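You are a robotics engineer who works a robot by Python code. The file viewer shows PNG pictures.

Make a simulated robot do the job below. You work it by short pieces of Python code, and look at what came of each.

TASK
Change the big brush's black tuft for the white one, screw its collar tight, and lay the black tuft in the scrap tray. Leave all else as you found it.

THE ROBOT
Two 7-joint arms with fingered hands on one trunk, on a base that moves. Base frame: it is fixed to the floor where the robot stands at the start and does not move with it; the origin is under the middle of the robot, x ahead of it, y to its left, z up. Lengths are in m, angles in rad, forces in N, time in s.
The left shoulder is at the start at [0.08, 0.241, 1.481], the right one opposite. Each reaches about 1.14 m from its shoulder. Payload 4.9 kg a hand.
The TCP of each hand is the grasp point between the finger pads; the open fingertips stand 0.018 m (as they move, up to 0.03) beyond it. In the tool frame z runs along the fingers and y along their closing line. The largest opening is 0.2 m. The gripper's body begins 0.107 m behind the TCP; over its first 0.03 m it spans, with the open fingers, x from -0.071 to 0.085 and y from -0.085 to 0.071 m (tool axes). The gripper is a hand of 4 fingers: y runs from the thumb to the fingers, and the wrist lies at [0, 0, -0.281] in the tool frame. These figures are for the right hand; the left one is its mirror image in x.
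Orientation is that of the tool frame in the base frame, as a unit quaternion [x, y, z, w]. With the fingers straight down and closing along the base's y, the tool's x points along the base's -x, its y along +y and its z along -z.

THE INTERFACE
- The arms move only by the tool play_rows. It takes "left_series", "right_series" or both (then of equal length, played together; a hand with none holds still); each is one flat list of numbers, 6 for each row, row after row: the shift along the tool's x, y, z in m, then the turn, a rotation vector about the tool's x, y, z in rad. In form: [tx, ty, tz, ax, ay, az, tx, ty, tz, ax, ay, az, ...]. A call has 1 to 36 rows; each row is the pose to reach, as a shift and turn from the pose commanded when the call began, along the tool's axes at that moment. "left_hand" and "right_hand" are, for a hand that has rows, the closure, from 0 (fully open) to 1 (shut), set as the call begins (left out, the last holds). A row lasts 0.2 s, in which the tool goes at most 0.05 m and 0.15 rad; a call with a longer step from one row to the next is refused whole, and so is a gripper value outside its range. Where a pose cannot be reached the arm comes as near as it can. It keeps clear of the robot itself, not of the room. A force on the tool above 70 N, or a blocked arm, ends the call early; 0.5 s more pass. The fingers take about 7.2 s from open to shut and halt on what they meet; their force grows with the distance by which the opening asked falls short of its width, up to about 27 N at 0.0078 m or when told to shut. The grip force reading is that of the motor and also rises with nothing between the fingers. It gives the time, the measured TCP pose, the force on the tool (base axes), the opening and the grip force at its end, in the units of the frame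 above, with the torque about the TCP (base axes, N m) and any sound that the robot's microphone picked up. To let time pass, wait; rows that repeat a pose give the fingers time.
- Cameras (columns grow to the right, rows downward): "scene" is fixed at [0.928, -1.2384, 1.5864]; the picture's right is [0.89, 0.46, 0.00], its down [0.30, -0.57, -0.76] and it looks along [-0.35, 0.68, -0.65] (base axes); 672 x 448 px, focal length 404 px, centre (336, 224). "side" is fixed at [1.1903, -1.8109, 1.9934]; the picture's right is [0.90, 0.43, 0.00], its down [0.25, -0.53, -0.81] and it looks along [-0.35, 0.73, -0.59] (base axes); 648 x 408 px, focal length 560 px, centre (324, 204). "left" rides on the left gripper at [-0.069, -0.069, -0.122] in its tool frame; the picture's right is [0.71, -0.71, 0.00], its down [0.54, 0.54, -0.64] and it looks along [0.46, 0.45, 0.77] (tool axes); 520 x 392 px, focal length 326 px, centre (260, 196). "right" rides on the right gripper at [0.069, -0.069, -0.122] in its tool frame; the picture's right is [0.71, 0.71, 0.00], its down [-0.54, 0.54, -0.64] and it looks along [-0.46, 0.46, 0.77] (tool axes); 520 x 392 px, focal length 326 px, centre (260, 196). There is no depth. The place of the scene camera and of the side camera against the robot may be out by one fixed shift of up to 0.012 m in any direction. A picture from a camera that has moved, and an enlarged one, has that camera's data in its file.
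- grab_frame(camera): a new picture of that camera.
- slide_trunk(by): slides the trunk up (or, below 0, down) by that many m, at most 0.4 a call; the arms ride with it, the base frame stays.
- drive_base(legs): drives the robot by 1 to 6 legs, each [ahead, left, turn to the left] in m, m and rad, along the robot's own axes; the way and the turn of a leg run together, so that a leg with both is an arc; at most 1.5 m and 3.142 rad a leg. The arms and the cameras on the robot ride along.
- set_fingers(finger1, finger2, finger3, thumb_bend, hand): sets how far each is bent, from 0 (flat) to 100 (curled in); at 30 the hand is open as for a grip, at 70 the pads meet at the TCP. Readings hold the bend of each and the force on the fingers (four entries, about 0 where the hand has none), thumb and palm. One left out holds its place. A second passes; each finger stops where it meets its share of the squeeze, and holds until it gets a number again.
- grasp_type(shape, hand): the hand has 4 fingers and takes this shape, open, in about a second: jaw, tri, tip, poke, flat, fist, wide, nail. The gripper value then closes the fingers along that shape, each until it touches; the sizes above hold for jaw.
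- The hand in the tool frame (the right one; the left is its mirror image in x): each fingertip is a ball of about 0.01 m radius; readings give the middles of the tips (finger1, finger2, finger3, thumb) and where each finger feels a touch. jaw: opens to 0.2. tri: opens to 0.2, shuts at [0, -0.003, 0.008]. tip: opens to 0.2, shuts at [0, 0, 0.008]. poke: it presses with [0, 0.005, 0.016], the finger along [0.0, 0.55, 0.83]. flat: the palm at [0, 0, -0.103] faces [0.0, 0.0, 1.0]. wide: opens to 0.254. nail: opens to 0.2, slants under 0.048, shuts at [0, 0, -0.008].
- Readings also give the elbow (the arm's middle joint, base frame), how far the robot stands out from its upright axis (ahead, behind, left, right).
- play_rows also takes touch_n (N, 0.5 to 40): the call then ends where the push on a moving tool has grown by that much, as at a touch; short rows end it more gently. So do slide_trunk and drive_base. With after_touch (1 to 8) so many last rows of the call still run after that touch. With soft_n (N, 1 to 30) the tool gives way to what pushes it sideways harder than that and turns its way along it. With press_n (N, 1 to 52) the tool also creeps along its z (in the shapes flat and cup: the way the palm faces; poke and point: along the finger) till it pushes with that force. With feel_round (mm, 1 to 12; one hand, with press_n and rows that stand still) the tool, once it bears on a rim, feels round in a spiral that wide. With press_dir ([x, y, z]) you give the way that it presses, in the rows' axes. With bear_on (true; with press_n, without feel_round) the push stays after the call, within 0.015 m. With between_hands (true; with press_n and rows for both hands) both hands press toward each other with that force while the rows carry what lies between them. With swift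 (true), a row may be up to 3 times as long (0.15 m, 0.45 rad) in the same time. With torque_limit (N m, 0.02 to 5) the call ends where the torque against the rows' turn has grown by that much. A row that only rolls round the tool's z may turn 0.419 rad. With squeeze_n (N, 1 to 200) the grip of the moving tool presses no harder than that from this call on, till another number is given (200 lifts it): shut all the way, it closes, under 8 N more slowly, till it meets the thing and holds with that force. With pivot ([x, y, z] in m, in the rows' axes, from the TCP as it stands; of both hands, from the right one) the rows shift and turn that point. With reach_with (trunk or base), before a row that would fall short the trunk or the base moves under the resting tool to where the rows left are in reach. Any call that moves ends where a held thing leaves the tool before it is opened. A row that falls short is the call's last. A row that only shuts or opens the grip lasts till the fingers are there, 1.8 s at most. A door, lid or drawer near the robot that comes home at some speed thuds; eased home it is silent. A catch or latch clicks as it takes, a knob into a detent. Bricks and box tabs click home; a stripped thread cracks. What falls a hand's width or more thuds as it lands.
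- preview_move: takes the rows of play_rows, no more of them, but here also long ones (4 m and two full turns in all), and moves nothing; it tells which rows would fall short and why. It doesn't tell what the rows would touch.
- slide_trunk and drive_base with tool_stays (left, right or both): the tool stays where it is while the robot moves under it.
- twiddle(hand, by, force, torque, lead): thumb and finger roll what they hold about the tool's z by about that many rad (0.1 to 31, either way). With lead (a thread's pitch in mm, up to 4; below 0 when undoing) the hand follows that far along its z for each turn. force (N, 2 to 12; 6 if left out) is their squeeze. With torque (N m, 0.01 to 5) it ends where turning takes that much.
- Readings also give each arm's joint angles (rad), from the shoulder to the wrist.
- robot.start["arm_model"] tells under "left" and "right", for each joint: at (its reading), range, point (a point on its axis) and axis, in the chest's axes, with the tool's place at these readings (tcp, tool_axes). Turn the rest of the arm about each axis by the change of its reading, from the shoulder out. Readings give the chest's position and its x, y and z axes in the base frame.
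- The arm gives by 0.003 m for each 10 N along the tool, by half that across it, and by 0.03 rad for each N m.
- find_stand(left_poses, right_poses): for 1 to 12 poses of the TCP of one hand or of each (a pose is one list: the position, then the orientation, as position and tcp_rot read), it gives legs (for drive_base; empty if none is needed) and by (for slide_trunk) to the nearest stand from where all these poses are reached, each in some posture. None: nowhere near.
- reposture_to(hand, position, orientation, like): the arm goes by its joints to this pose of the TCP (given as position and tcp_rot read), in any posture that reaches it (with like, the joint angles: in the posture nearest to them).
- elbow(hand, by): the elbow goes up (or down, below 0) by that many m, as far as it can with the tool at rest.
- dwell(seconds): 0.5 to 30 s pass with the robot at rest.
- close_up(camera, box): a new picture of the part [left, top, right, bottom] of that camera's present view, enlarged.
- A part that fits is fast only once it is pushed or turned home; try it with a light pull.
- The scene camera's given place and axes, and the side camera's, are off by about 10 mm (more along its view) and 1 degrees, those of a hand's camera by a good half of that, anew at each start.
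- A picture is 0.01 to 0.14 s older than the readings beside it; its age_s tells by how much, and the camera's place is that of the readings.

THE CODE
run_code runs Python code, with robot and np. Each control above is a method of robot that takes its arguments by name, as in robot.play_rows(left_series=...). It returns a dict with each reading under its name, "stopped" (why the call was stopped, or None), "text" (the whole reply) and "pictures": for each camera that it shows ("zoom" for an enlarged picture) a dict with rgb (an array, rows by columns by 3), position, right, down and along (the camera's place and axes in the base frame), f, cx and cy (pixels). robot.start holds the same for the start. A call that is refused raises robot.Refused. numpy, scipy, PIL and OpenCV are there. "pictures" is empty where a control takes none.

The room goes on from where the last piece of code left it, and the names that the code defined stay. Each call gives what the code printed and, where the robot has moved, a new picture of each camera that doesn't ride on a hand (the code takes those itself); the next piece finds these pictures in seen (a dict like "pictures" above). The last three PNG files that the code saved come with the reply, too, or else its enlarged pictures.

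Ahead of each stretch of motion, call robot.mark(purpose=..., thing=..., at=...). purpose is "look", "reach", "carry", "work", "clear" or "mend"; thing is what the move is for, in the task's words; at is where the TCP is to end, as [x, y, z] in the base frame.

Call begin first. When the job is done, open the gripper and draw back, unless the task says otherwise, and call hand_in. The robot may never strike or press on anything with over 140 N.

Request:
begin()

```text
The code runs in /workdir/runs/start0.
clock: 0.0
left_position: [0.5805, -0.0936, 1.1925]
left_tcp_rot: [0.002, 1.0, -0.001, -0.001]
left_wrist_force: [0.3, 0.2, 0.4]
left_ft_torque: [0.03, -0.01, -0.02]
left_grip_width: 0.1996
left_finger_force: 0.0
left_shape: jaw
left_bend: [30.0, 30.0, 30.0, 30.0]
left_finger forces: [0.0, 0.0, 0.0, 0.1, 0.1, 0.0]
left_fingertips: [[-0.1091, -0.0004, 0.008], [-0.0004, 0.1099, 0.0082], [0.1099, -0.0003, 0.0078], [0.0001, -0.11, 0.0082]]
left_joint angles: [0.192, 1.145, -1.183, 1.812, 1.208, -2.014, 3.018]
left_elbow: [0.4943, 0.2821, 1.3114]
right_position: [0.4853, -0.6932, 1.244]
right_tcp_rot: [0.0, 1.0, 0.0, 0.0]
right_wrist_force: [-1.3, -0.5, 0.5]
right_ft_torque: [0.04, -0.02, -0.03]
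right_grip_width: 0.2
right_finger_force: 0.1
right_shape: jaw
right_bend: [30.0, 30.0, 30.0, 30.0]
right_finger forces: [0.1, 0.1, 0.0, 0.1, 0.1, 0.0]
right_fingertips: [[0.1094, -0.0003, 0.009], [0.0, 0.1092, 0.0082], [-0.1094, -0.0004, 0.0071], [-0.0001, -0.11, 0.0086]]
right_joint angles: [1.611, 1.258, -1.168, 1.792, 1.325, -2.014, -1.51]
right_elbow: [0.1009, -0.674, 1.3588]
trunk travel left (down, up): [-0.499, 0.341]
robot x, y, heading: [-0.0006, 0.0009, -0.002]
stands out: [0.702, 0.3, 0.353, 0.814]
chest position: [0.0049, -0.0043, 1.4805]
chest axes: [[1.0, 0.0, -0.0038], [0.0, 1.0, 0.0028], [0.0038, -0.0028, 1.0]]
at 0 s; pictures: scene, side
```

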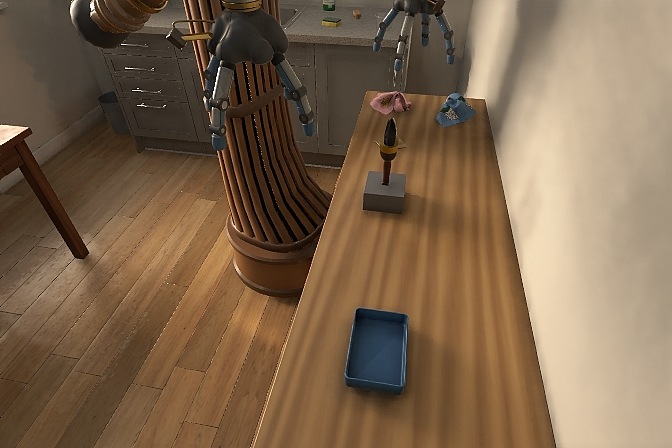

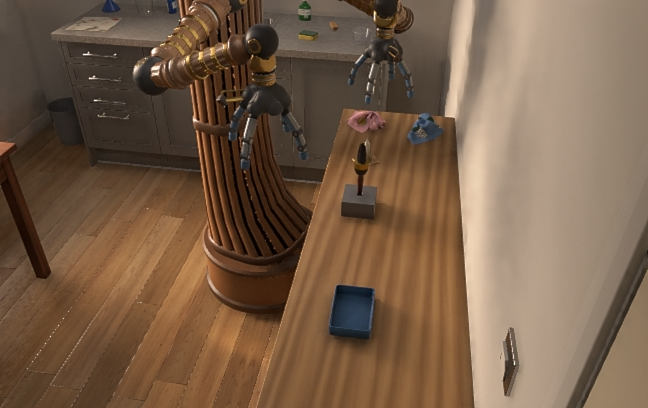

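```python
from PIL import Image
import json
print(robot.start.keys())
print(robot.start['arm_model'])
for k,v in robot.start['pictures'].items():
    print(k,{a:b for a,b in v.items() if a!='rgb'})
def save(p,name,scale=1):
    im=Image.fromarray(np.asarray(p['rgb']).astype(np.uint8))
    if scale!=1: im=im.resize((int(im.width*scale),int(im.height*scale)),Image.LANCZOS)
    im.save(name)
z1=robot.close_up(camera='scene',box=[330,105,450,225]); print(z1['text'])
save(z1['pictures']['zoom'],'a.png')
z2=robot.close_up(camera='side',box=[310,125,410,225]); save(z2['pictures']['zoom'],'b.png')
z3=robot.close_up(camera='scene',box=[350,70,500,170]); save(z3['pictures']['zoom'],'c.png')
print({a:b for a,b in z1['pictures']['zoom'].items() if a!='rgb'},z1['pictures']['zoom']['rgb'].shape)
```

```text
dict_keys(['stopped', 'text', 'clock', 'left_position', 'left_tcp_rot', 'left_wrist_force', 'left_ft_torque', 'left_grip_width', 'left_finger_force', 'left_shape', 'left_bend', 'left_finger forces', 'left_fingertips', 'left_joint angles', 'left_elbow', 'right_position', 'right_tcp_rot', 'right_wrist_force', 'right_ft_torque', 'right_grip_width', 'right_finger_force', 'right_shape', 'right_bend', 'right_finger forces', 'right_fingertips', 'right_joint angles', 'right_elbow', 'trunk travel left (down, up)', 'robot x, y, heading', 'stands out', 'chest position', 'chest axes', 'pictures', 'arm_model'])
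{'left': {'at': [0.19146, 1.14476, -1.18368, 1.812, 1.20777, -2.01446, 3.01802], 'range': [[-1.8675, 1.8675], [-1.15192, 2.16421], [-2.56563, 2.56563], [0.03491, 2.56563], [-2.86234, 2.86234], [-2.00713, 2.00713], [-3.00197, 3.00197]], 'point': [[0.0739, 0.2455, 0.11], [0.0744, 0.2452, -0.0003], [0.1945, 0.2682, -0.0553], [0.4884, 0.2858, -0.1694], [0.5415, 0.1659, -0.1249], [0.5709, -0.0851, -0.0027], [0.5712, -0.0855, -0.0727]], 'axis': [[-0.0038, 0.0028, 1.0], [0.1903, -0.9817, 0.0035], [-0.8956, -0.1721, 0.4103], [-0.3006, -0.4458, -0.8432], [-0.1046, 0.8941, -0.4354], [-0.993, -0.1184, -0.0046], [-0.0053, 0.0063, 1.0]], 'slides': [False, False, False, False, False, False, False], 'tcp': [0.5724, -0.0869, -0.2834], 'tool_axes': [[-1.0, 0.0049, -0.0054], [0.005, 1.0, -0.0063], [0.0053, -0.0063, -1.0]]}, 'right': {'at': [1.61007, 1.25803, -1.16797, 1.79245, 1.32401, -2.01428, -1.50954], 'range': [[-1.8675, 1.8675], [-1.15192, 2.16421], [-2.56563, 2.56563], [0.03491, 2.56563], [-2.86234, 2.86234], [-2.00713, 2.00713], [-3.00197, 3.00197]], 'point': [[0.0739, -0.2364, 0.1114], [0.0743, -0.2367, 0.0011], [0.0695, -0.3644, -0.0398], [0.0959, -0.6687, -0.1197], [0.2215, -0.701, -0.0712], [0.4738, -0.6849, 0.0508], [0.4742, -0.6853, -0.0191]], 'axis': [[0.0038, -0.0028, -1.0], [-0.9992, 0.0393, -0.0039], [-0.0363, -0.9516, -0.3051], [-0.4062, -0.2649, 0.8746], [0.8987, 0.0573, 0.4347], [0.0611, -0.9981, 0.0053], [0.0065, -0.0049, -1.0]], 'slides': [False, False, False, False, False, False, False], 'tcp': [0.4756, -0.6863, -0.2299], 'tool_axes': [[-1.0, 0.0, -0.0065], [0.0001, 1.0, -0.0049], [0.0065, -0.0049, -1.0]]}}
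scene {'position': array([ 0.928 , -1.2384,  1.5864]), 'right': array([0.8878, 0.4602, 0.    ]), 'down': array([ 0.2976, -0.5742, -0.7627]), 'along': array([-0.3509,  0.6771, -0.6468]), 'f': 403.5, 'cx': 336.0, 'cy': 224.0, 'age_s': 0.032}
right {'position': array([ 0.4146, -0.7617,  1.3647]), 'right': array([-0.707 ,  0.7072,  0.0009]), 'down': array([0.5421, 0.5411, 0.643 ]), 'along': array([ 0.4542,  0.4551, -0.7659]), 'f': 325.7, 'cx': 260.0, 'cy': 196.0, 'age_s': 0.027}
left {'position': array([ 0.6515, -0.1633,  1.315 ]), 'right': array([-0.7103, -0.7039,  0.0021]), 'down': array([-0.5381,  0.5449,  0.6431]), 'along': array([-0.4538,  0.4556, -0.7657]), 'f': 325.7, 'cx': 260.0, 'cy': 196.0, 'age_s': 0.03}
side {'position': array([ 1.1903, -1.8109,  1.9934]), 'right': array([0.9014, 0.433 , 0.    ]), 'down': array([ 0.2536, -0.5278, -0.8106]), 'along': array([-0.351 ,  0.7307, -0.5855]), 'f': 560.5, 'cx': 324.0, 'cy': 204.0, 'age_s': 0.03}
3.73 times; it has an f, cx and cy of its own
{'position': array([ 0.928 , -1.2384,  1.5864]), 'right': array([0.8878, 0.4602, 0.    ]), 'down': array([ 0.2976, -0.5742, -0.7627]), 'along': array([-0.3509,  0.6771, -0.6468]), 'f': 1506.4, 'cx': 134.4, 'cy': 444.3, 'age_s': 0.032} (448, 672, 3)
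at 0 s; pictures: a.png, b.png, c.png
```

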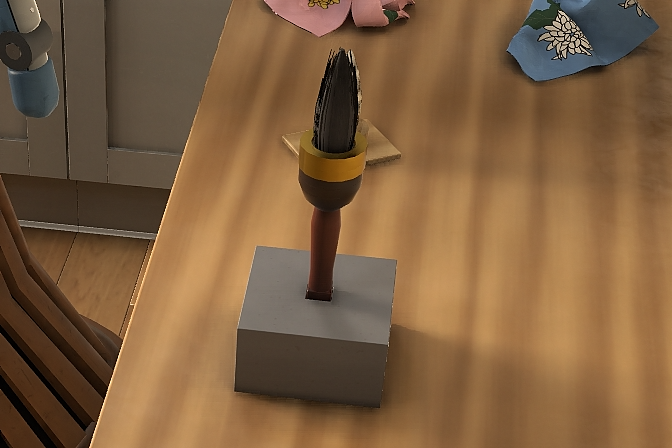

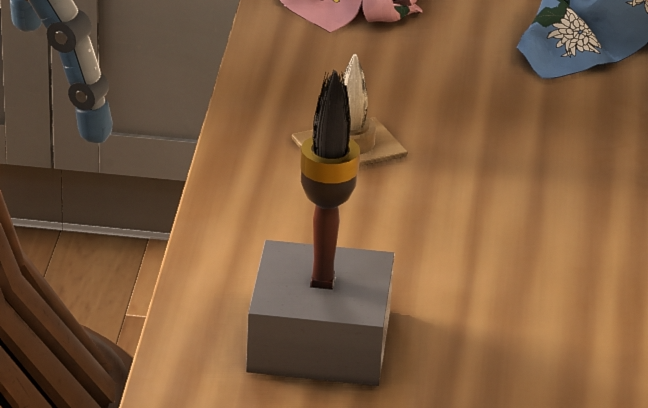

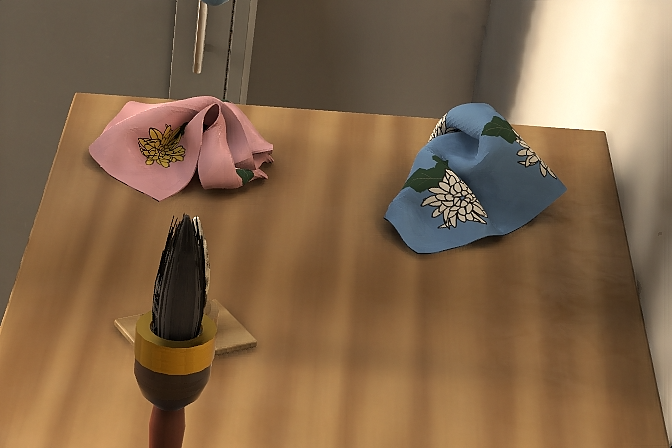

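```python
L0=robot.grab_frame(camera='left')['pictures']['left']; R0=robot.grab_frame(camera='right')['pictures']['right']
save(L0,'a.png',2);save(R0,'b.png',2)
z2=robot.close_up(camera='side',box=[330,132,400,182]); save(z2['pictures']['zoom'],'c.png',1.5)
```

```text
at 0 s; pictures: a.png, b.png, c.png
```

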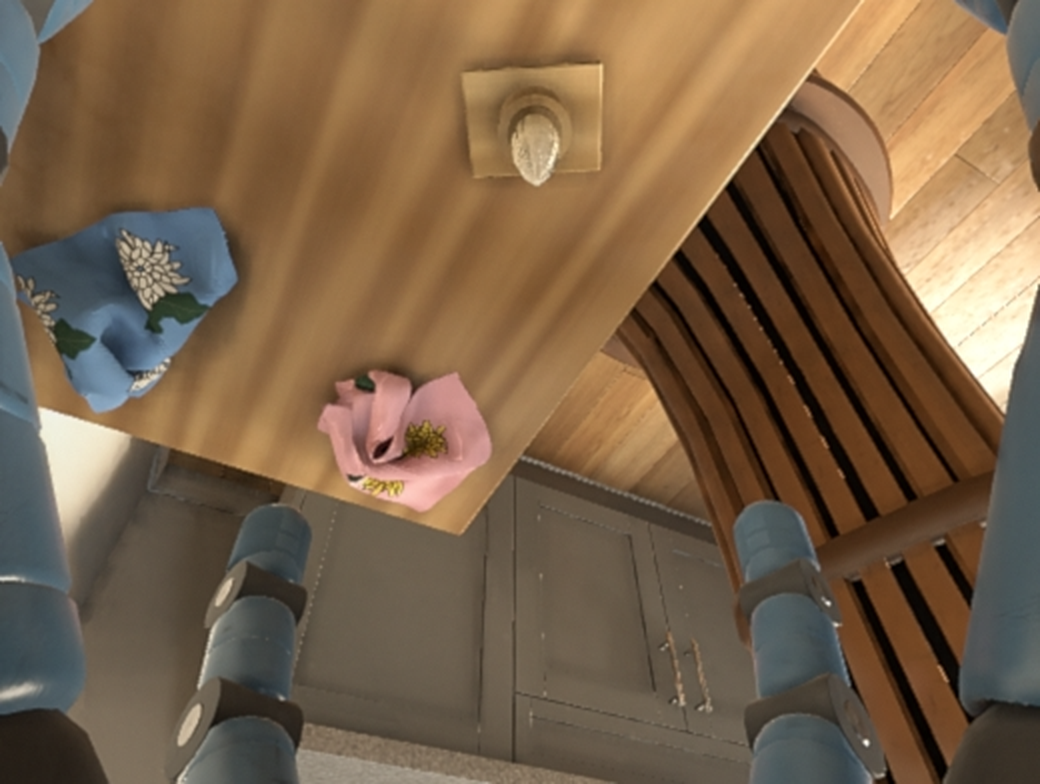

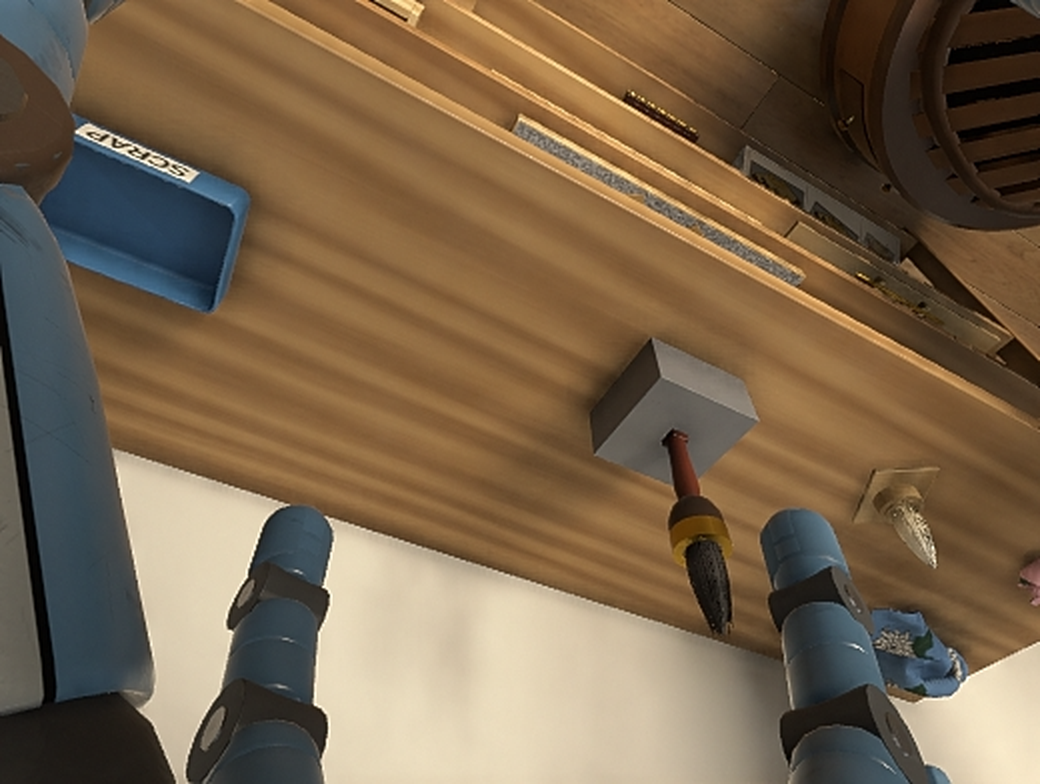

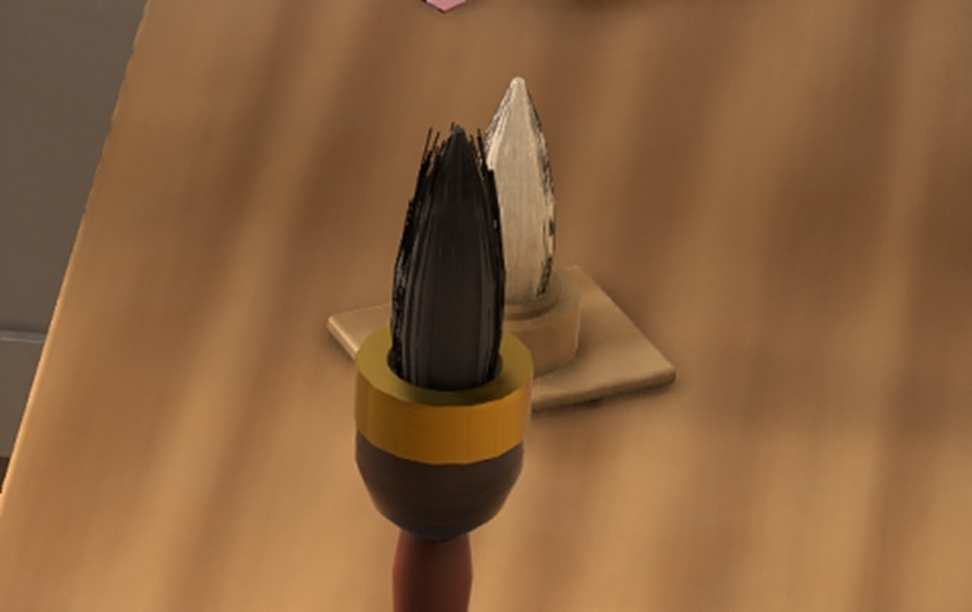

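```python
zl=robot.close_up(camera='left',box=[217,22,317,102])['pictures']['zoom']; save(zl,'a.png',2)
zr=robot.close_up(camera='right',box=[300,235,410,325])['pictures']['zoom']; save(zr,'b.png',2)
zr2=robot.close_up(camera='right',box=[405,220,495,290])['pictures']['zoom']; save(zr2,'c.png',2)
for z in (zl,zr,zr2): print({a:b for a,b in z.items() if a!='rgb'},z['rgb'].shape)
```

```text
{'position': array([ 0.6515, -0.1633,  1.315 ]), 'right': array([-0.7103, -0.7039,  0.0021]), 'down': array([-0.5381,  0.5449,  0.6431]), 'along': array([-0.4538,  0.4556, -0.7657]), 'f': 1595.9, 'cx': 225.7, 'cy': 852.6, 'age_s': 0.03} (392, 520, 3)
{'position': array([ 0.4146, -0.7617,  1.3647]), 'right': array([-0.707 ,  0.7072,  0.0009]), 'down': array([0.5421, 0.5411, 0.643 ]), 'along': array([ 0.4542,  0.4551, -0.7659]), 'f': 1418.6, 'cx': -153.8, 'cy': -169.9, 'age_s': 0.027} (392, 520, 3)
{'position': array([ 0.4146, -0.7617,  1.3647]), 'right': array([-0.707 ,  0.7072,  0.0009]), 'down': array([0.5421, 0.5411, 0.643 ]), 'along': array([ 0.4542,  0.4551, -0.7659]), 'f': 1823.9, 'cx': -804.0, 'cy': -134.4, 'age_s': 0.027} (392, 520, 3)
at 0 s; pictures: a.png, b.png, c.png
```

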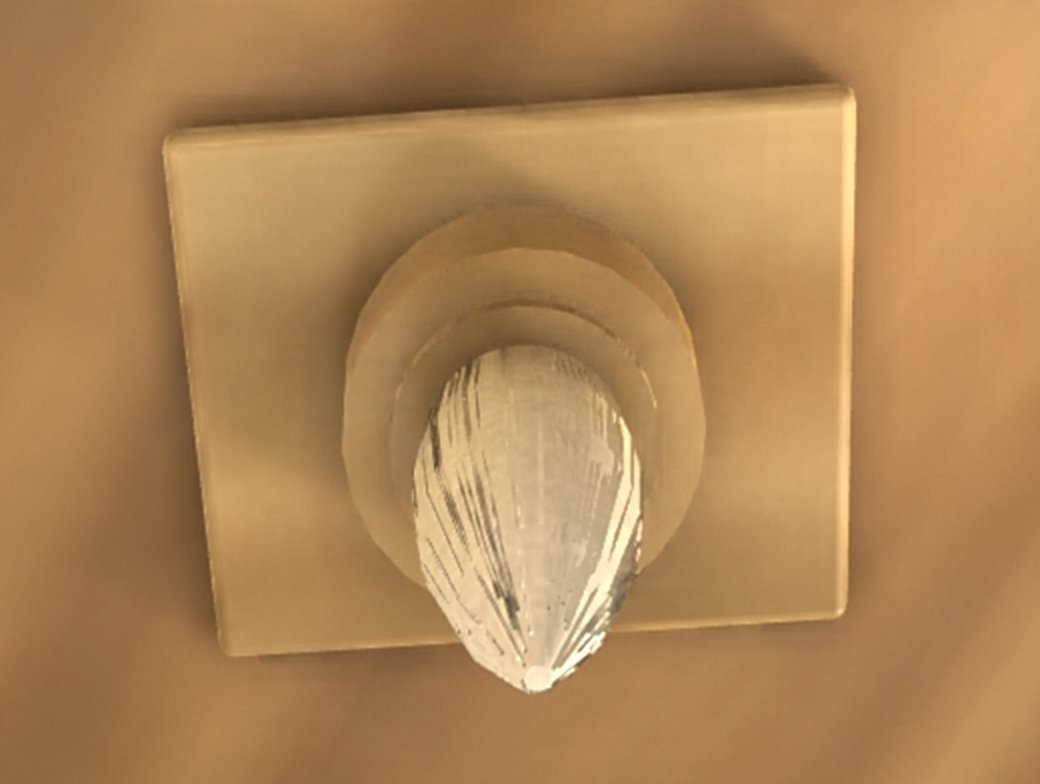

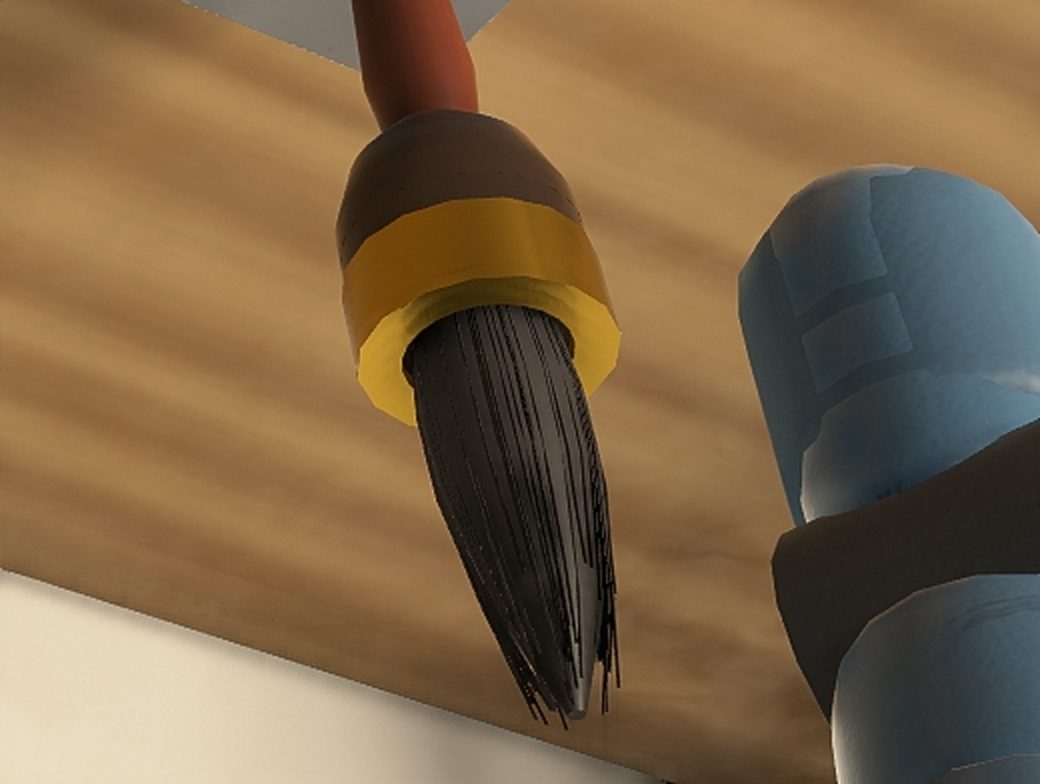

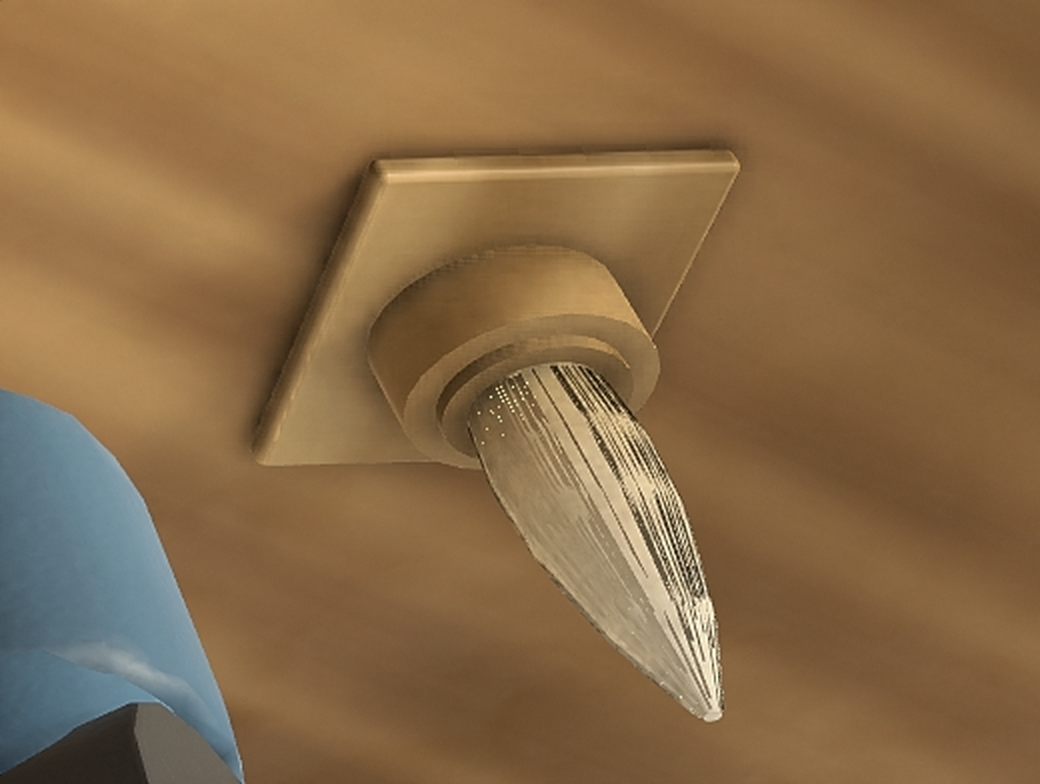

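```python
from scipy.spatial.transform import Rotation as Rot
def ray(p,u,v):
    d=p['along']+p['right']*(u-p['cx'])/p['f']+p['down']*(v-p['cy'])/p['f']
    return np.array(p['position']),d/np.linalg.norm(d)
def tri(obs):
    A=np.zeros((3,3));b=np.zeros(3)
    rs=[ray(*o) for o in obs]
    for o,d in rs:
        M=np.eye(3)-np.outer(d,d);A+=M;b+=M@o
    x=np.linalg.solve(A,b)
    return x,[round(float(np.linalg.norm(np.cross(x-o,d))),4) for o,d in rs]
def proj(p,x):
    d=np.array(x)-p['position'];z=d@p['along']
    return np.array([p['cx']+p['f']*(d@p['right'])/z,p['cy']+p['f']*(d@p['down'])/z]).T
def onz(p,u,v,z):
    o,d=ray(p,u,v);return o+d*(z-o[2])/d[2]
np.set_printoptions(precision=4,suppress=True,linewidth=150)
zs=z2['pictures']['zoom']; zc=z1['pictures']['zoom']; zc3=z3['pictures']['zoom']
print('white tip',tri([(zl,269,339.5),(zr2,355.5,357.5),(zs,518/1.5,79/1.5)]))
print('white tip',tri([(zl,269,339.5),(zr2,355.5,357.5)]))
print('black tip',tri([(zr,288,357),(zc,342,48),(zs,457/1.5,125/1.5)]))
print('plate c1',tri([(zl,852/2,90/2),(zr2,375/2,163/2),(zs,329/1.5,320/1.5)]))
print('plate c2',tri([(zl,167/2,137/2),(zr2,255/2,458/2),(zs,675/1.5,371/1.5)]))
print('plate c3',tri([(zl,845/2,612/2),(zr2,738/2,157/2)]))
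SC=robot.start['pictures']['scene'];SD=robot.start['pictures']['side']
print('table corner',tri([(L0,462/2,535/2),(zc3,77,93),(SD,342,110)]))
a=robot.close_up(camera='right',box=[280,160,395,250])['pictures']['zoom']; save(a,'a.png',2)
b=robot.close_up(camera='scene',box=[335,160,435,225])['pictures']['zoom']; save(b,'b.png',1.5)
c=robot.close_up(camera='scene',box=[335,110,447,185])['pictures']['zoom']; save(c,'c.png',1.5)
```

```text
white tip (array([ 0.5296, -0.0604,  0.9577]), [0.0125, 0.017, 0.0048])
white tip (array([ 0.5285, -0.0625,  0.9629]), [0.0146, 0.0146])
black tip (array([ 0.6215, -0.347 ,  1.1209]), [0.0051, 0.0176, 0.0133])
plate c1 (array([ 0.5174, -0.1287,  0.8863]), [0.027, 0.0098, 0.0197])
plate c2 (array([ 0.5856, -0.0519,  0.8629]), [0.0145, 0.0181, 0.0047])
plate c3 (array([ 0.4732, -0.0743,  0.8674]), [0.016, 0.016])
table corner (array([0.2993, 0.2565, 0.9041]), [0.0152, 0.0262, 0.0246])
at 0 s; pictures: a.png, b.png, c.png
```

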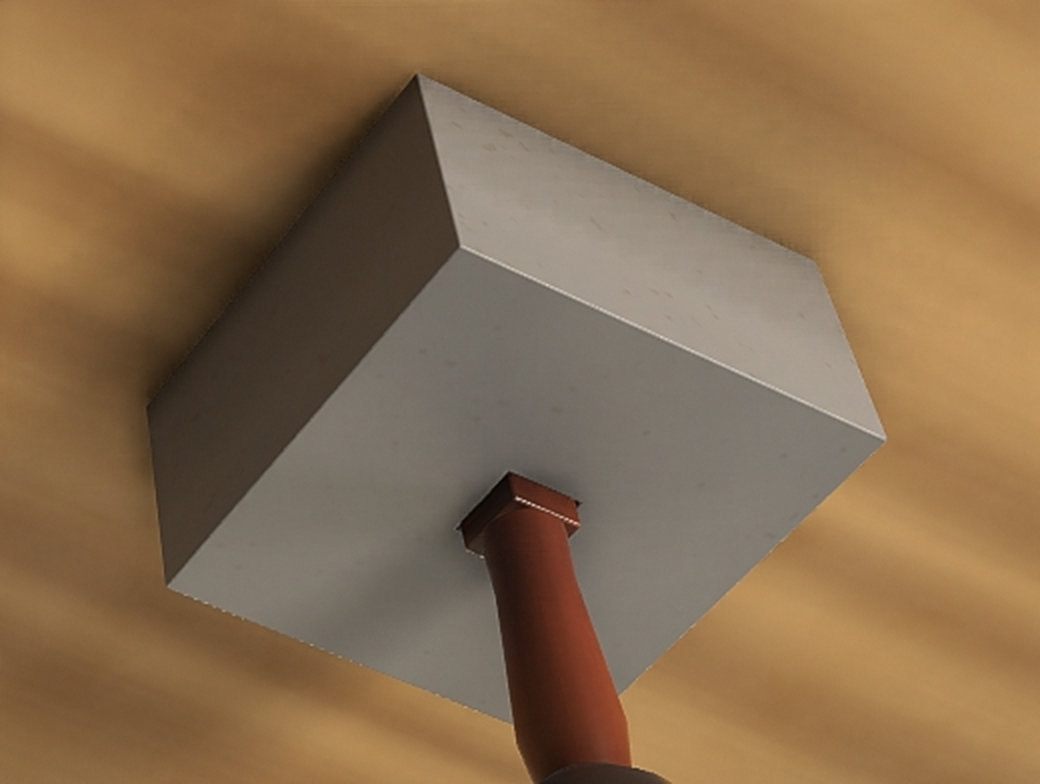

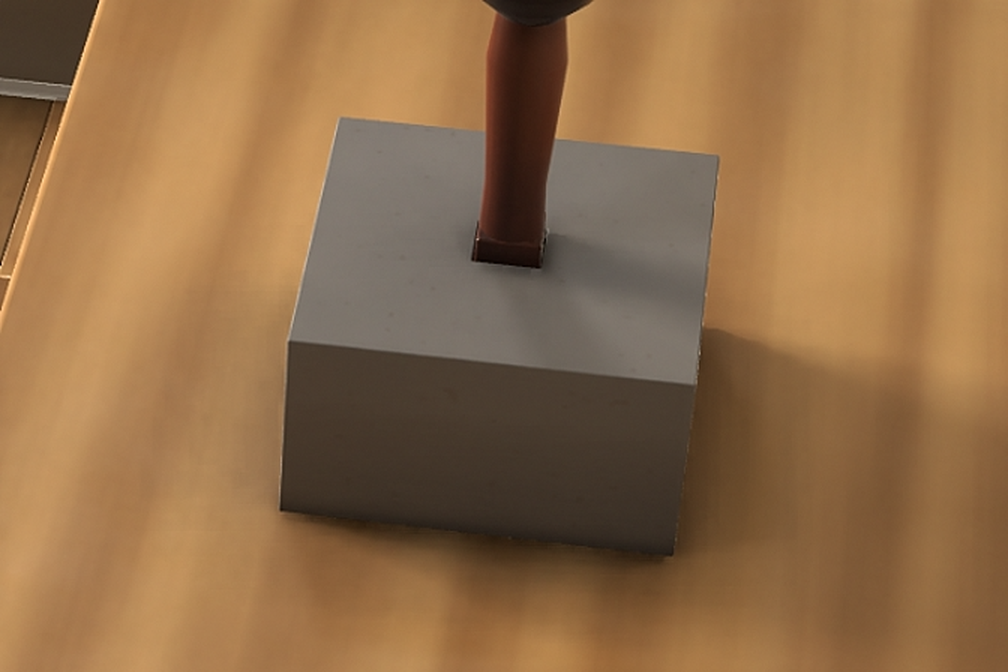

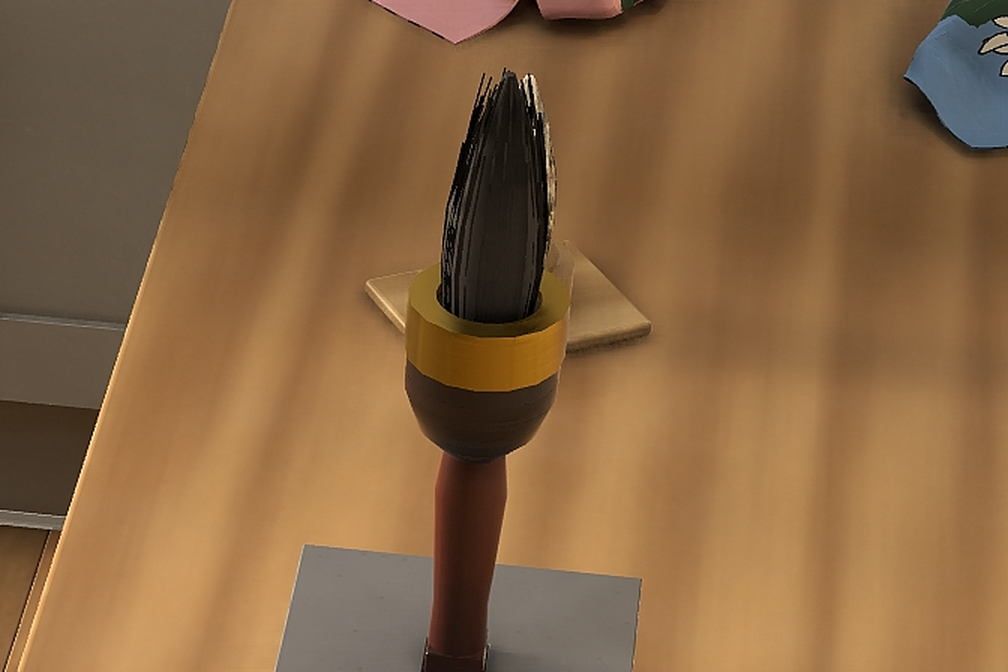

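```python
zrb=a; zcb=b; zcc=c
zsb=robot.close_up(camera='side',box=[310,165,410,228])['pictures']['zoom']; save(zsb,'a.png',1.5)
zsr=robot.close_up(camera='side',box=[200,85,340,175])['pictures']['zoom']; save(zsr,'b.png',1.5)
zsl=robot.close_up(camera='side',box=[325,40,440,112])['pictures']['zoom']; save(zsl,'c.png',1.5)
st=robot.start
def tips(r,h):
    R=Rot.from_quat(r[h+'_tcp_rot']);return np.array(r[h+'_position'])+R.apply(r[h+'_fingertips'])
print(proj(zsr,tips(st,'right'))*1.5);print(proj(zsl,tips(st,'left'))*1.5)
```

```text
[[236.3723 361.819 ]
 [602.9411 299.7131]
 [715.4187 478.219 ]
 [321.7335 552.4326]]
[[717.92   449.6641]
 [558.9281 304.0872]
 [218.5346 350.9504]
 [362.4367 504.1404]]
at 0 s; pictures: a.png, b.png, c.png
```

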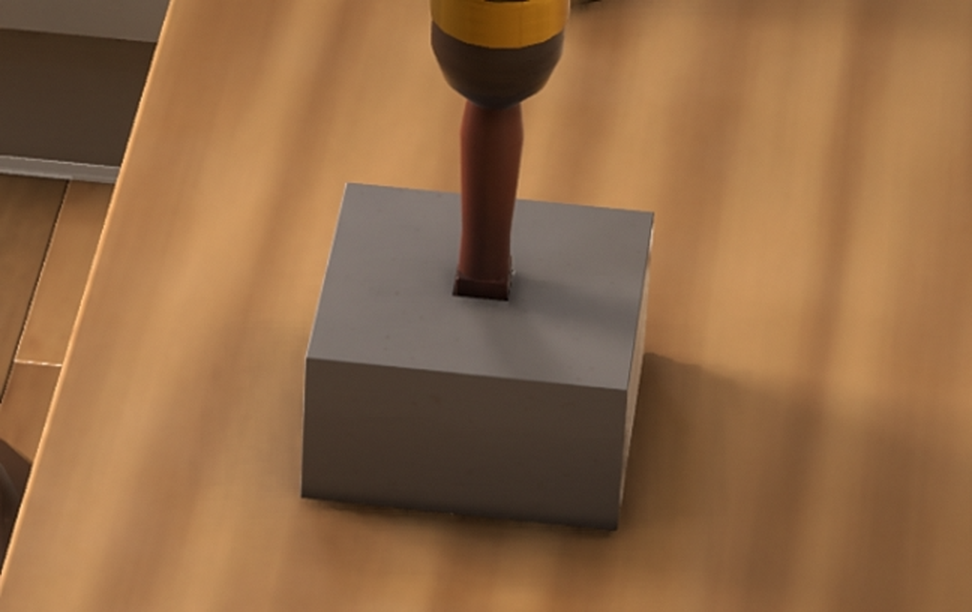

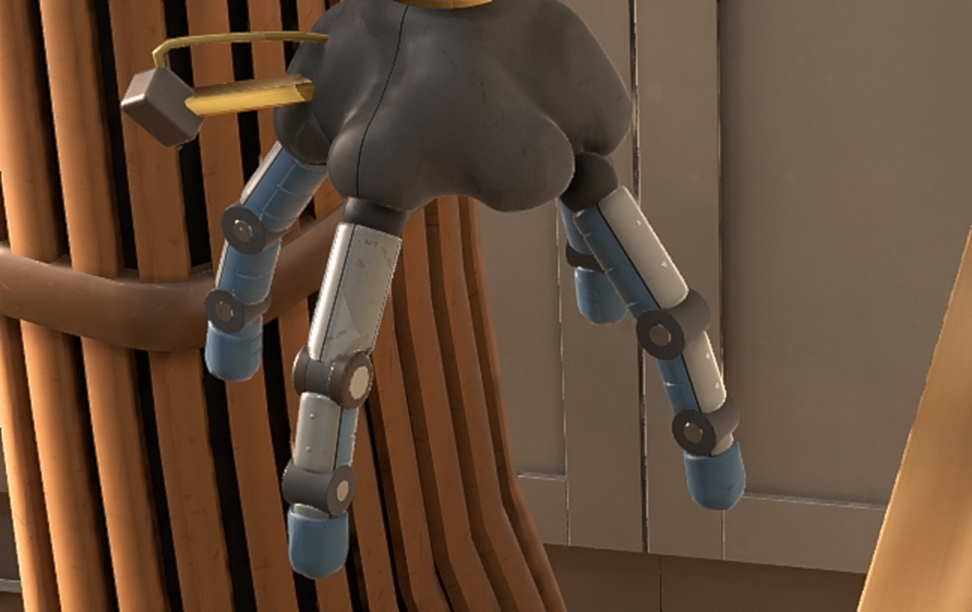

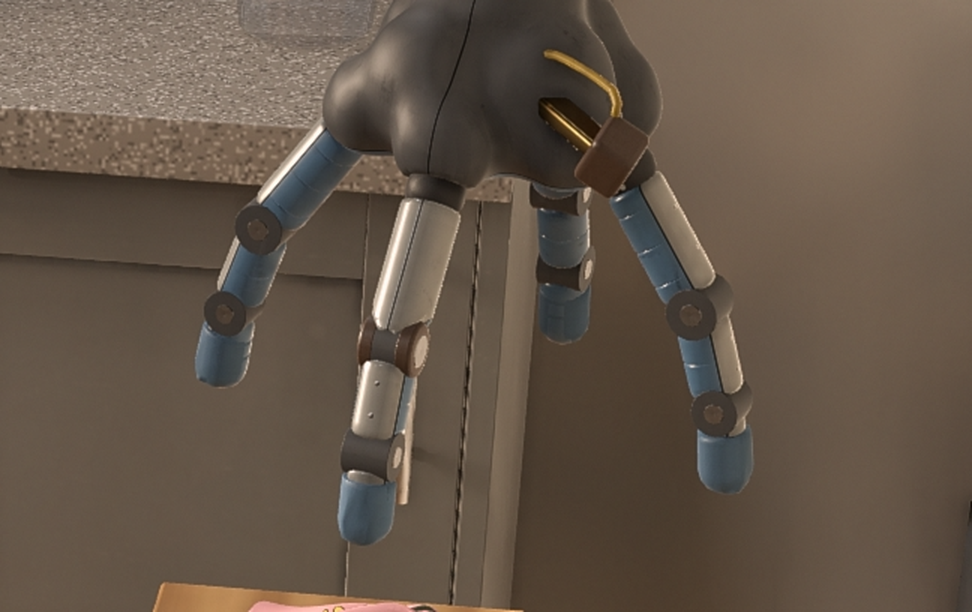

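```python
zcr=robot.close_up(camera='scene',box=[180,50,340,160])['pictures']['zoom']; save(zcr,'a.png',1.5)
zcl=robot.close_up(camera='scene',box=[355,0,475,80])['pictures']['zoom']; save(zcl,'b.png',1.5)
zct=robot.close_up(camera='scene',box=[305,300,455,400])['pictures']['zoom']; save(zct,'c.png',1.5)
print(proj(zcr,tips(st,'right'))*1.5);print(proj(zcl,tips(st,'left'))*1.5)
```

```text
[[221.2288 410.323 ]
 [693.7984 345.806 ]
 [811.7805 559.3944]
 [266.7391 648.3147]]
[[794.4257 605.2877]
 [582.5257 459.2507]
 [182.9102 499.844 ]
 [363.8223 656.8391]]
at 0 s; pictures: a.png, b.png, c.png
```

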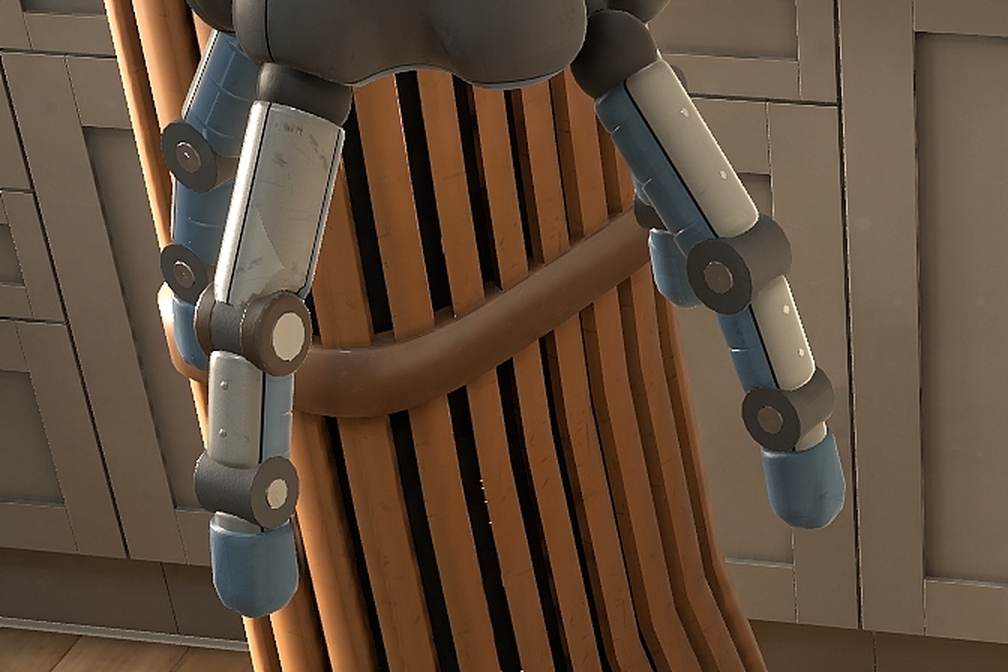

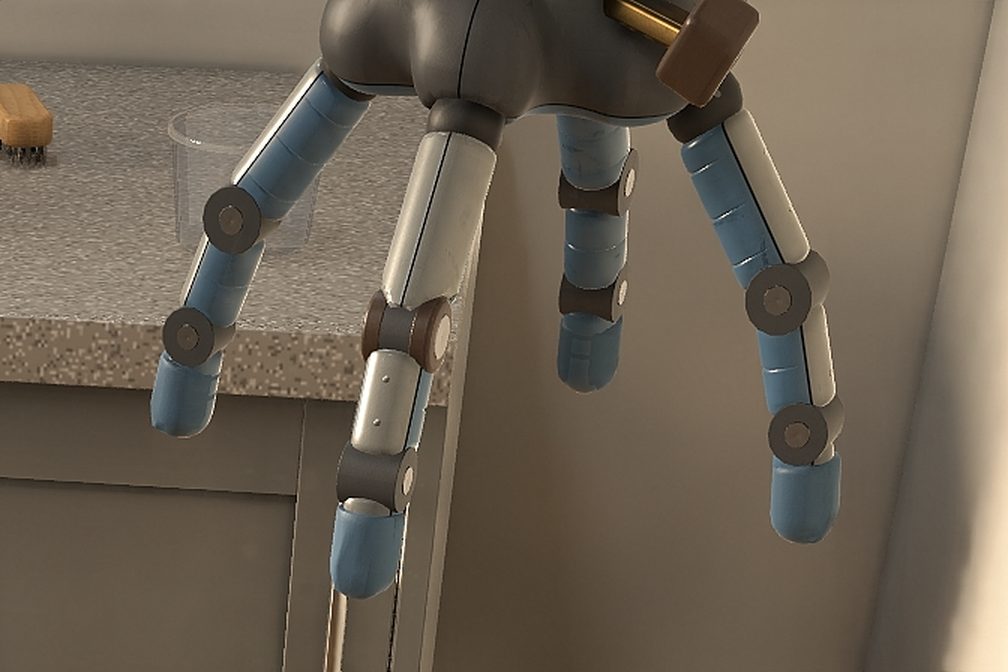

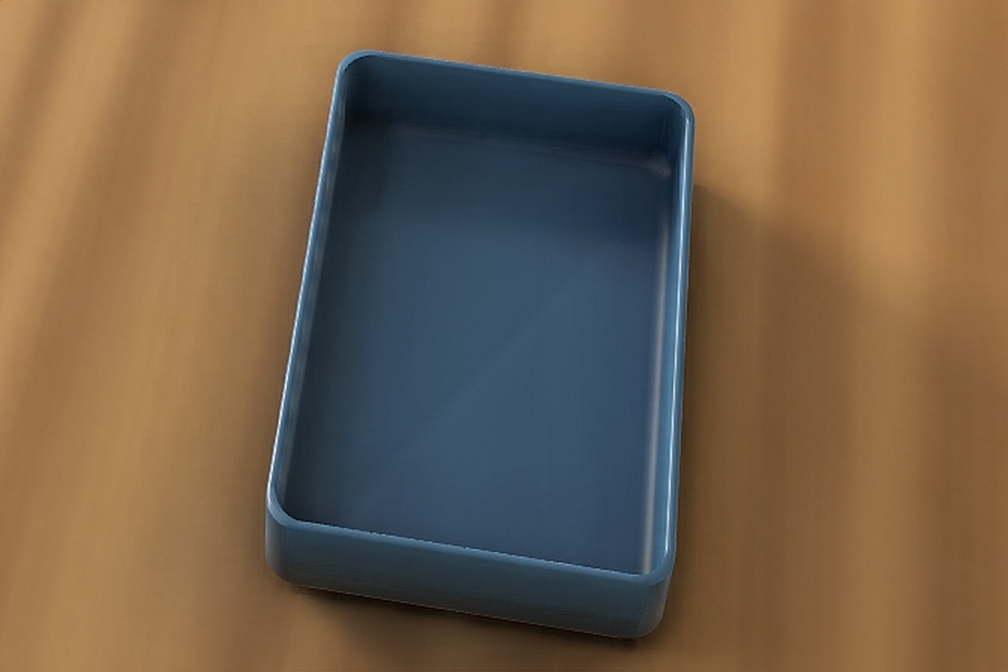

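```python
from scipy.optimize import least_squares
OBS=[] # (cam,pic,u,v,name or xyz,sigma rad)
def ob(cam,p,sc,lst,sig=0.0008):
    for n,u,v in lst: OBS.append((cam,p,u/sc,v/sc,n,sig))
tr=tips(st,'right');tl=tips(st,'left')
ob('side',zsr,1.5,[(tr[0],233,355),(tr[1],601,299),(tr[2],715,483),(tr[3],318,550)],0.0012)
ob('side',zsl,1.5,[(tl[0],725,467),(tl[1],563,320),(tl[2],222,362),(tl[3],366,518)],0.001)
ob('scene',zcr,1.5,[(tr[0],207,337),(tr[1],682,275),(tr[2],806,492),(tr[3],254,578)],0.0025)
ob('scene',zcl,1.5,[(tl[0],804,510),(tl[1],587,361),(tl[2],183,405),(tl[3],364,564)],0.0016)
ob('right',R0,2,[(tr[2],297,538),(tr[1],797,541)],0.008)
ob('left',L0,2,[(tl[1],276,537),(tl[2],770,534)],0.008)
ob('left',zl,2,[('wt',538,679),('p-y',852,90),('p+x',167,135),('p-x',845,614),('p+y',224,655)])
ob('right',zr2,2,[('wt',711,715),('p-y',375,168),('p+x',255,460),('p-x',740,160)])
ob('side',zs,1.5,[('wt',518,79),('bt',457,126),('p-x',328,317),('p+x',677,370),('p+y',578,265)])
ob('scene',zcc,1.5,[('bt',509,72),('wt',529,76),('p-x',364,280),('p+x',652,324),('p+y',568,240)])
ob('right',zr,2,[('bt',576,714)])
ob('right',zrb,2,[('A',461,246),('Ab',417,73),('B',167,586),('Bb',147,407),('D',886,438),('Db',818,262)])
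ob('scene',zcb,1.5,[('A',289,340),('Ab',280,511),('B',696,384),('Bb',674,556),('D',340,117),('C',719,155)])
ob('side',zsb,1.5,[('A',307,357),('Ab',302,497),('B',627,389),('Bb',617,530),('D',348,183),('C',654,212)])
ob('left',L0,2,[('tc',462,535)],0.002);ob('scene',zc3,1,[('tc',77,93)]);ob('side',zsl,1.5,[('tc',162,583)])
CAMS=['scene','side','left','right']
CAL={c:np.zeros(6) for c in CAMS}
def corr(cam,p,e=None):
    e=CAL[cam] if e is None else e
    M=np.array([p['right'],p['down'],p['along']]).T
    M2=M@Rot.from_rotvec(e[3:]).as_matrix()
    q=dict(p);q['position']=np.array(p['position'])+M@e[:3];q['right'],q['down'],q['along']=M2.T
    return q
def extra(P):
    r=[]
    for a in 'ABD': r+=list((P[a]-P[a+'b'])[:2]/0.0005)
    for a in 'BCD': r.append((P[a][2]-P['A'][2])/0.0005)
    for a in ['Bb','Db','tc']: r.append((P[a][2]-P['Ab'][2])/0.001)
    for a in ['p+x','p-x','p+y']: r.append((P[a][2]-P['p-y'][2])/0.0007)
    r.append((P['p-y'][2]-P['Ab'][2]-0.005)/0.002)
    return r
def bundle(verbose=True):
    names=sorted({o[4] for o in OBS if isinstance(o[4],str)})
    x0=np.concatenate([CAL[c] for c in CAMS]+[tri([(corr(o[0],o[1]),o[2],o[3]) for o in OBS if isinstance(o[4],str) and o[4]==n])[0] for n in names])
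    def f(x):
        E={c:x[6*i:6*i+6] for i,c in enumerate(CAMS)};P={n:x[24+3*i:27+3*i] for i,n in enumerate(names)}
        r=[];cache={}
        for cam,p,u,v,n,s in OBS:
            if id(p) not in cache: cache[id(p)]=corr(cam,p,E[cam])
            r+=list((proj(cache[id(p)],P[n] if isinstance(n,str) else n)-[u,v])/p['f']/s)
        for c in CAMS:
            k=1 if c in('scene','side') else 0.55
            r+=list(E[c][:3]/(0.012*k))+list(E[c][3:]/(0.017*k))
        return np.array(r+extra(P))
    s=least_squares(f,x0,loss='soft_l1',f_scale=2);x=s.x
    cov=np.linalg.inv(s.jac.T@s.jac);sd=np.sqrt(np.diag(cov))
    for i,c in enumerate(CAMS): CAL[c]=x[6*i:6*i+6];print(c,CAL[c],sd[6*i:6*i+6])
    P={n:x[24+3*i:27+3*i] for i,n in enumerate(names)}
    for i,n in enumerate(names): print(n,P[n],sd[24+3*i:27+3*i])
    r=f(x)
    for i,o in enumerate(OBS):
        if np.hypot(*r[2*i:2*i+2])>2: print('res',i,o[0],o[4],r[2*i:2*i+2])
    return P
P=bundle()
```

```text
scene [ 0.0051  0.0045  0.0003 -0.0208 -0.0031 -0.0013] [0.003  0.0022 0.0035 0.0023 0.0031 0.0028]
side [-0.0043  0.0012  0.006   0.0025  0.0045 -0.0145] [0.0049 0.0042 0.006  0.0025 0.0029 0.0031]
left [ 0.0008  0.0038  0.0069 -0.0102  0.0001  0.0085] [0.0018 0.0017 0.0023 0.0052 0.005  0.0045]
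right [-0.0077  0.0058  0.0093 -0.0019 -0.0115 -0.0057] [0.0015 0.0015 0.0018 0.0033 0.0033 0.003 ]
A [ 0.5946 -0.429   0.9218] [0.0012 0.0015 0.0017]
Ab [ 0.5947 -0.4291  0.8628] [0.0013 0.0015 0.002 ]
B [ 0.6989 -0.3973  0.9219] [0.0013 0.0016 0.0018]
Bb [ 0.699  -0.3974  0.8629] [0.0013 0.0016 0.002 ]
C [ 0.6669 -0.2932  0.9218] [0.0014 0.0025 0.0018]
D [ 0.563  -0.3249  0.9216] [0.0013 0.0018 0.0017]
Db [ 0.5628 -0.3248  0.863 ] [0.0013 0.0018 0.0021]
bt [ 0.6298 -0.3622  1.1199] [0.0008 0.0018 0.0013]
p+x [ 0.5896 -0.0537  0.8678] [0.0016 0.0026 0.0021]
p+y [ 0.5384 -0.0073  0.8675] [0.0017 0.0028 0.0021]
p-x [ 0.4792 -0.0732  0.8675] [0.0018 0.0026 0.0021]
p-y [ 0.5304 -0.119   0.8674] [0.0017 0.0025 0.002 ]
tc [0.274  0.3101 0.8629] [0.0036 0.0054 0.0023]
wt [ 0.534  -0.0623  0.9622] [0.0014 0.0022 0.0017]
at 0 s; pictures: none, as the robot has not moved
```

```python
BX=np.array([0.6305,-0.3615]);WX=np.array([0.5343,-0.063])
def axd(cam,p,sc,u,v,ax):
    o,d=ray(corr(cam,p),u/sc,v/sc)
    t=((ax-o[:2])@d[:2])/(d[:2]@d[:2]);x=o+t*d
    n=np.array([d[1],-d[0]]);n/=np.linalg.norm(n)
    return round(float((x[:2]-ax)@n),4),round(float(x[2]),4)
for n,u,v in [('collar top L',408,297),('collar top R',571,302),('bore L',436,297),('bore R',543,302),('collar bot L',405,352),('R',563,357),('tuft L',442,240),('tuft R',549,235),('handle',434,500),('handle',506,500)]: print(n,axd('scene',zcc,1.5,u,v,BX))
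from PIL import ImageDraw
def overlay(cam,p,sc,circs,name,pts=()):
    im=Image.fromarray(p['rgb'].astype(np.uint8));im=im.resize((int(im.width*sc),int(im.height*sc)),Image.LANCZOS);d=ImageDraw.Draw(im);q=corr(cam,p)
    for ax,z,r in circs:
        t=np.linspace(0,2*np.pi,60);X=np.c_[ax[0]+r*np.cos(t),ax[1]+r*np.sin(t),z+0*t]
        for u,v in proj(q,X)*sc: d.ellipse([u-1,v-1,u+1,v+1],fill=(0,255,0))
    for x in pts:
        u,v=proj(q,x)*sc;d.ellipse([u-3,v-3,u+3,v+3],fill=(255,0,0))
    im.save(name)
cs=[(BX,1.043,0.0245),(BX,1.043,0.016),(BX,1.023,0.0245)]
overlay('scene',zcc,1.5,cs,'a.png');overlay('right',zr,2,cs,'b.png')
ws=[(WX,0.868,0.0225),(WX,0.885,0.0225),(WX,0.888,0.017)]
overlay('right',zr2,2,ws,'c.png')
for u,v in [(345,47),(697,97),(672,588),(263,520)]: print(onz(corr('scene',zct),u/1.5,v/1.5,0.893))
print(onz(corr('right',R0),250/2,192/2,0.893),onz(corr('right',R0),213/2,316/2,0.893))
```

```text
collar top L (-0.0233, 1.0477)
collar top R (0.0232, 1.05)
bore L (-0.0153, 1.0482)
bore R (0.0153, 1.0492)
collar bot L (-0.0229, 1.0295)
R (0.0227, 1.0318)
tuft L (-0.015, 1.0666)
tuft R (0.0149, 1.0707)
handle (-0.0106, 0.9792)
handle (0.0108, 0.9813)
[ 0.7313 -0.7603  0.893 ]
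[ 0.8349 -0.7274  0.893 ]
[ 0.8825 -0.8781  0.893 ]
[ 0.7785 -0.9111  0.893 ]
[ 0.7162 -0.7662  0.893 ] [ 0.8388 -0.7316  0.893 ]
at 0 s; pictures: a.png, b.png, c.png
```

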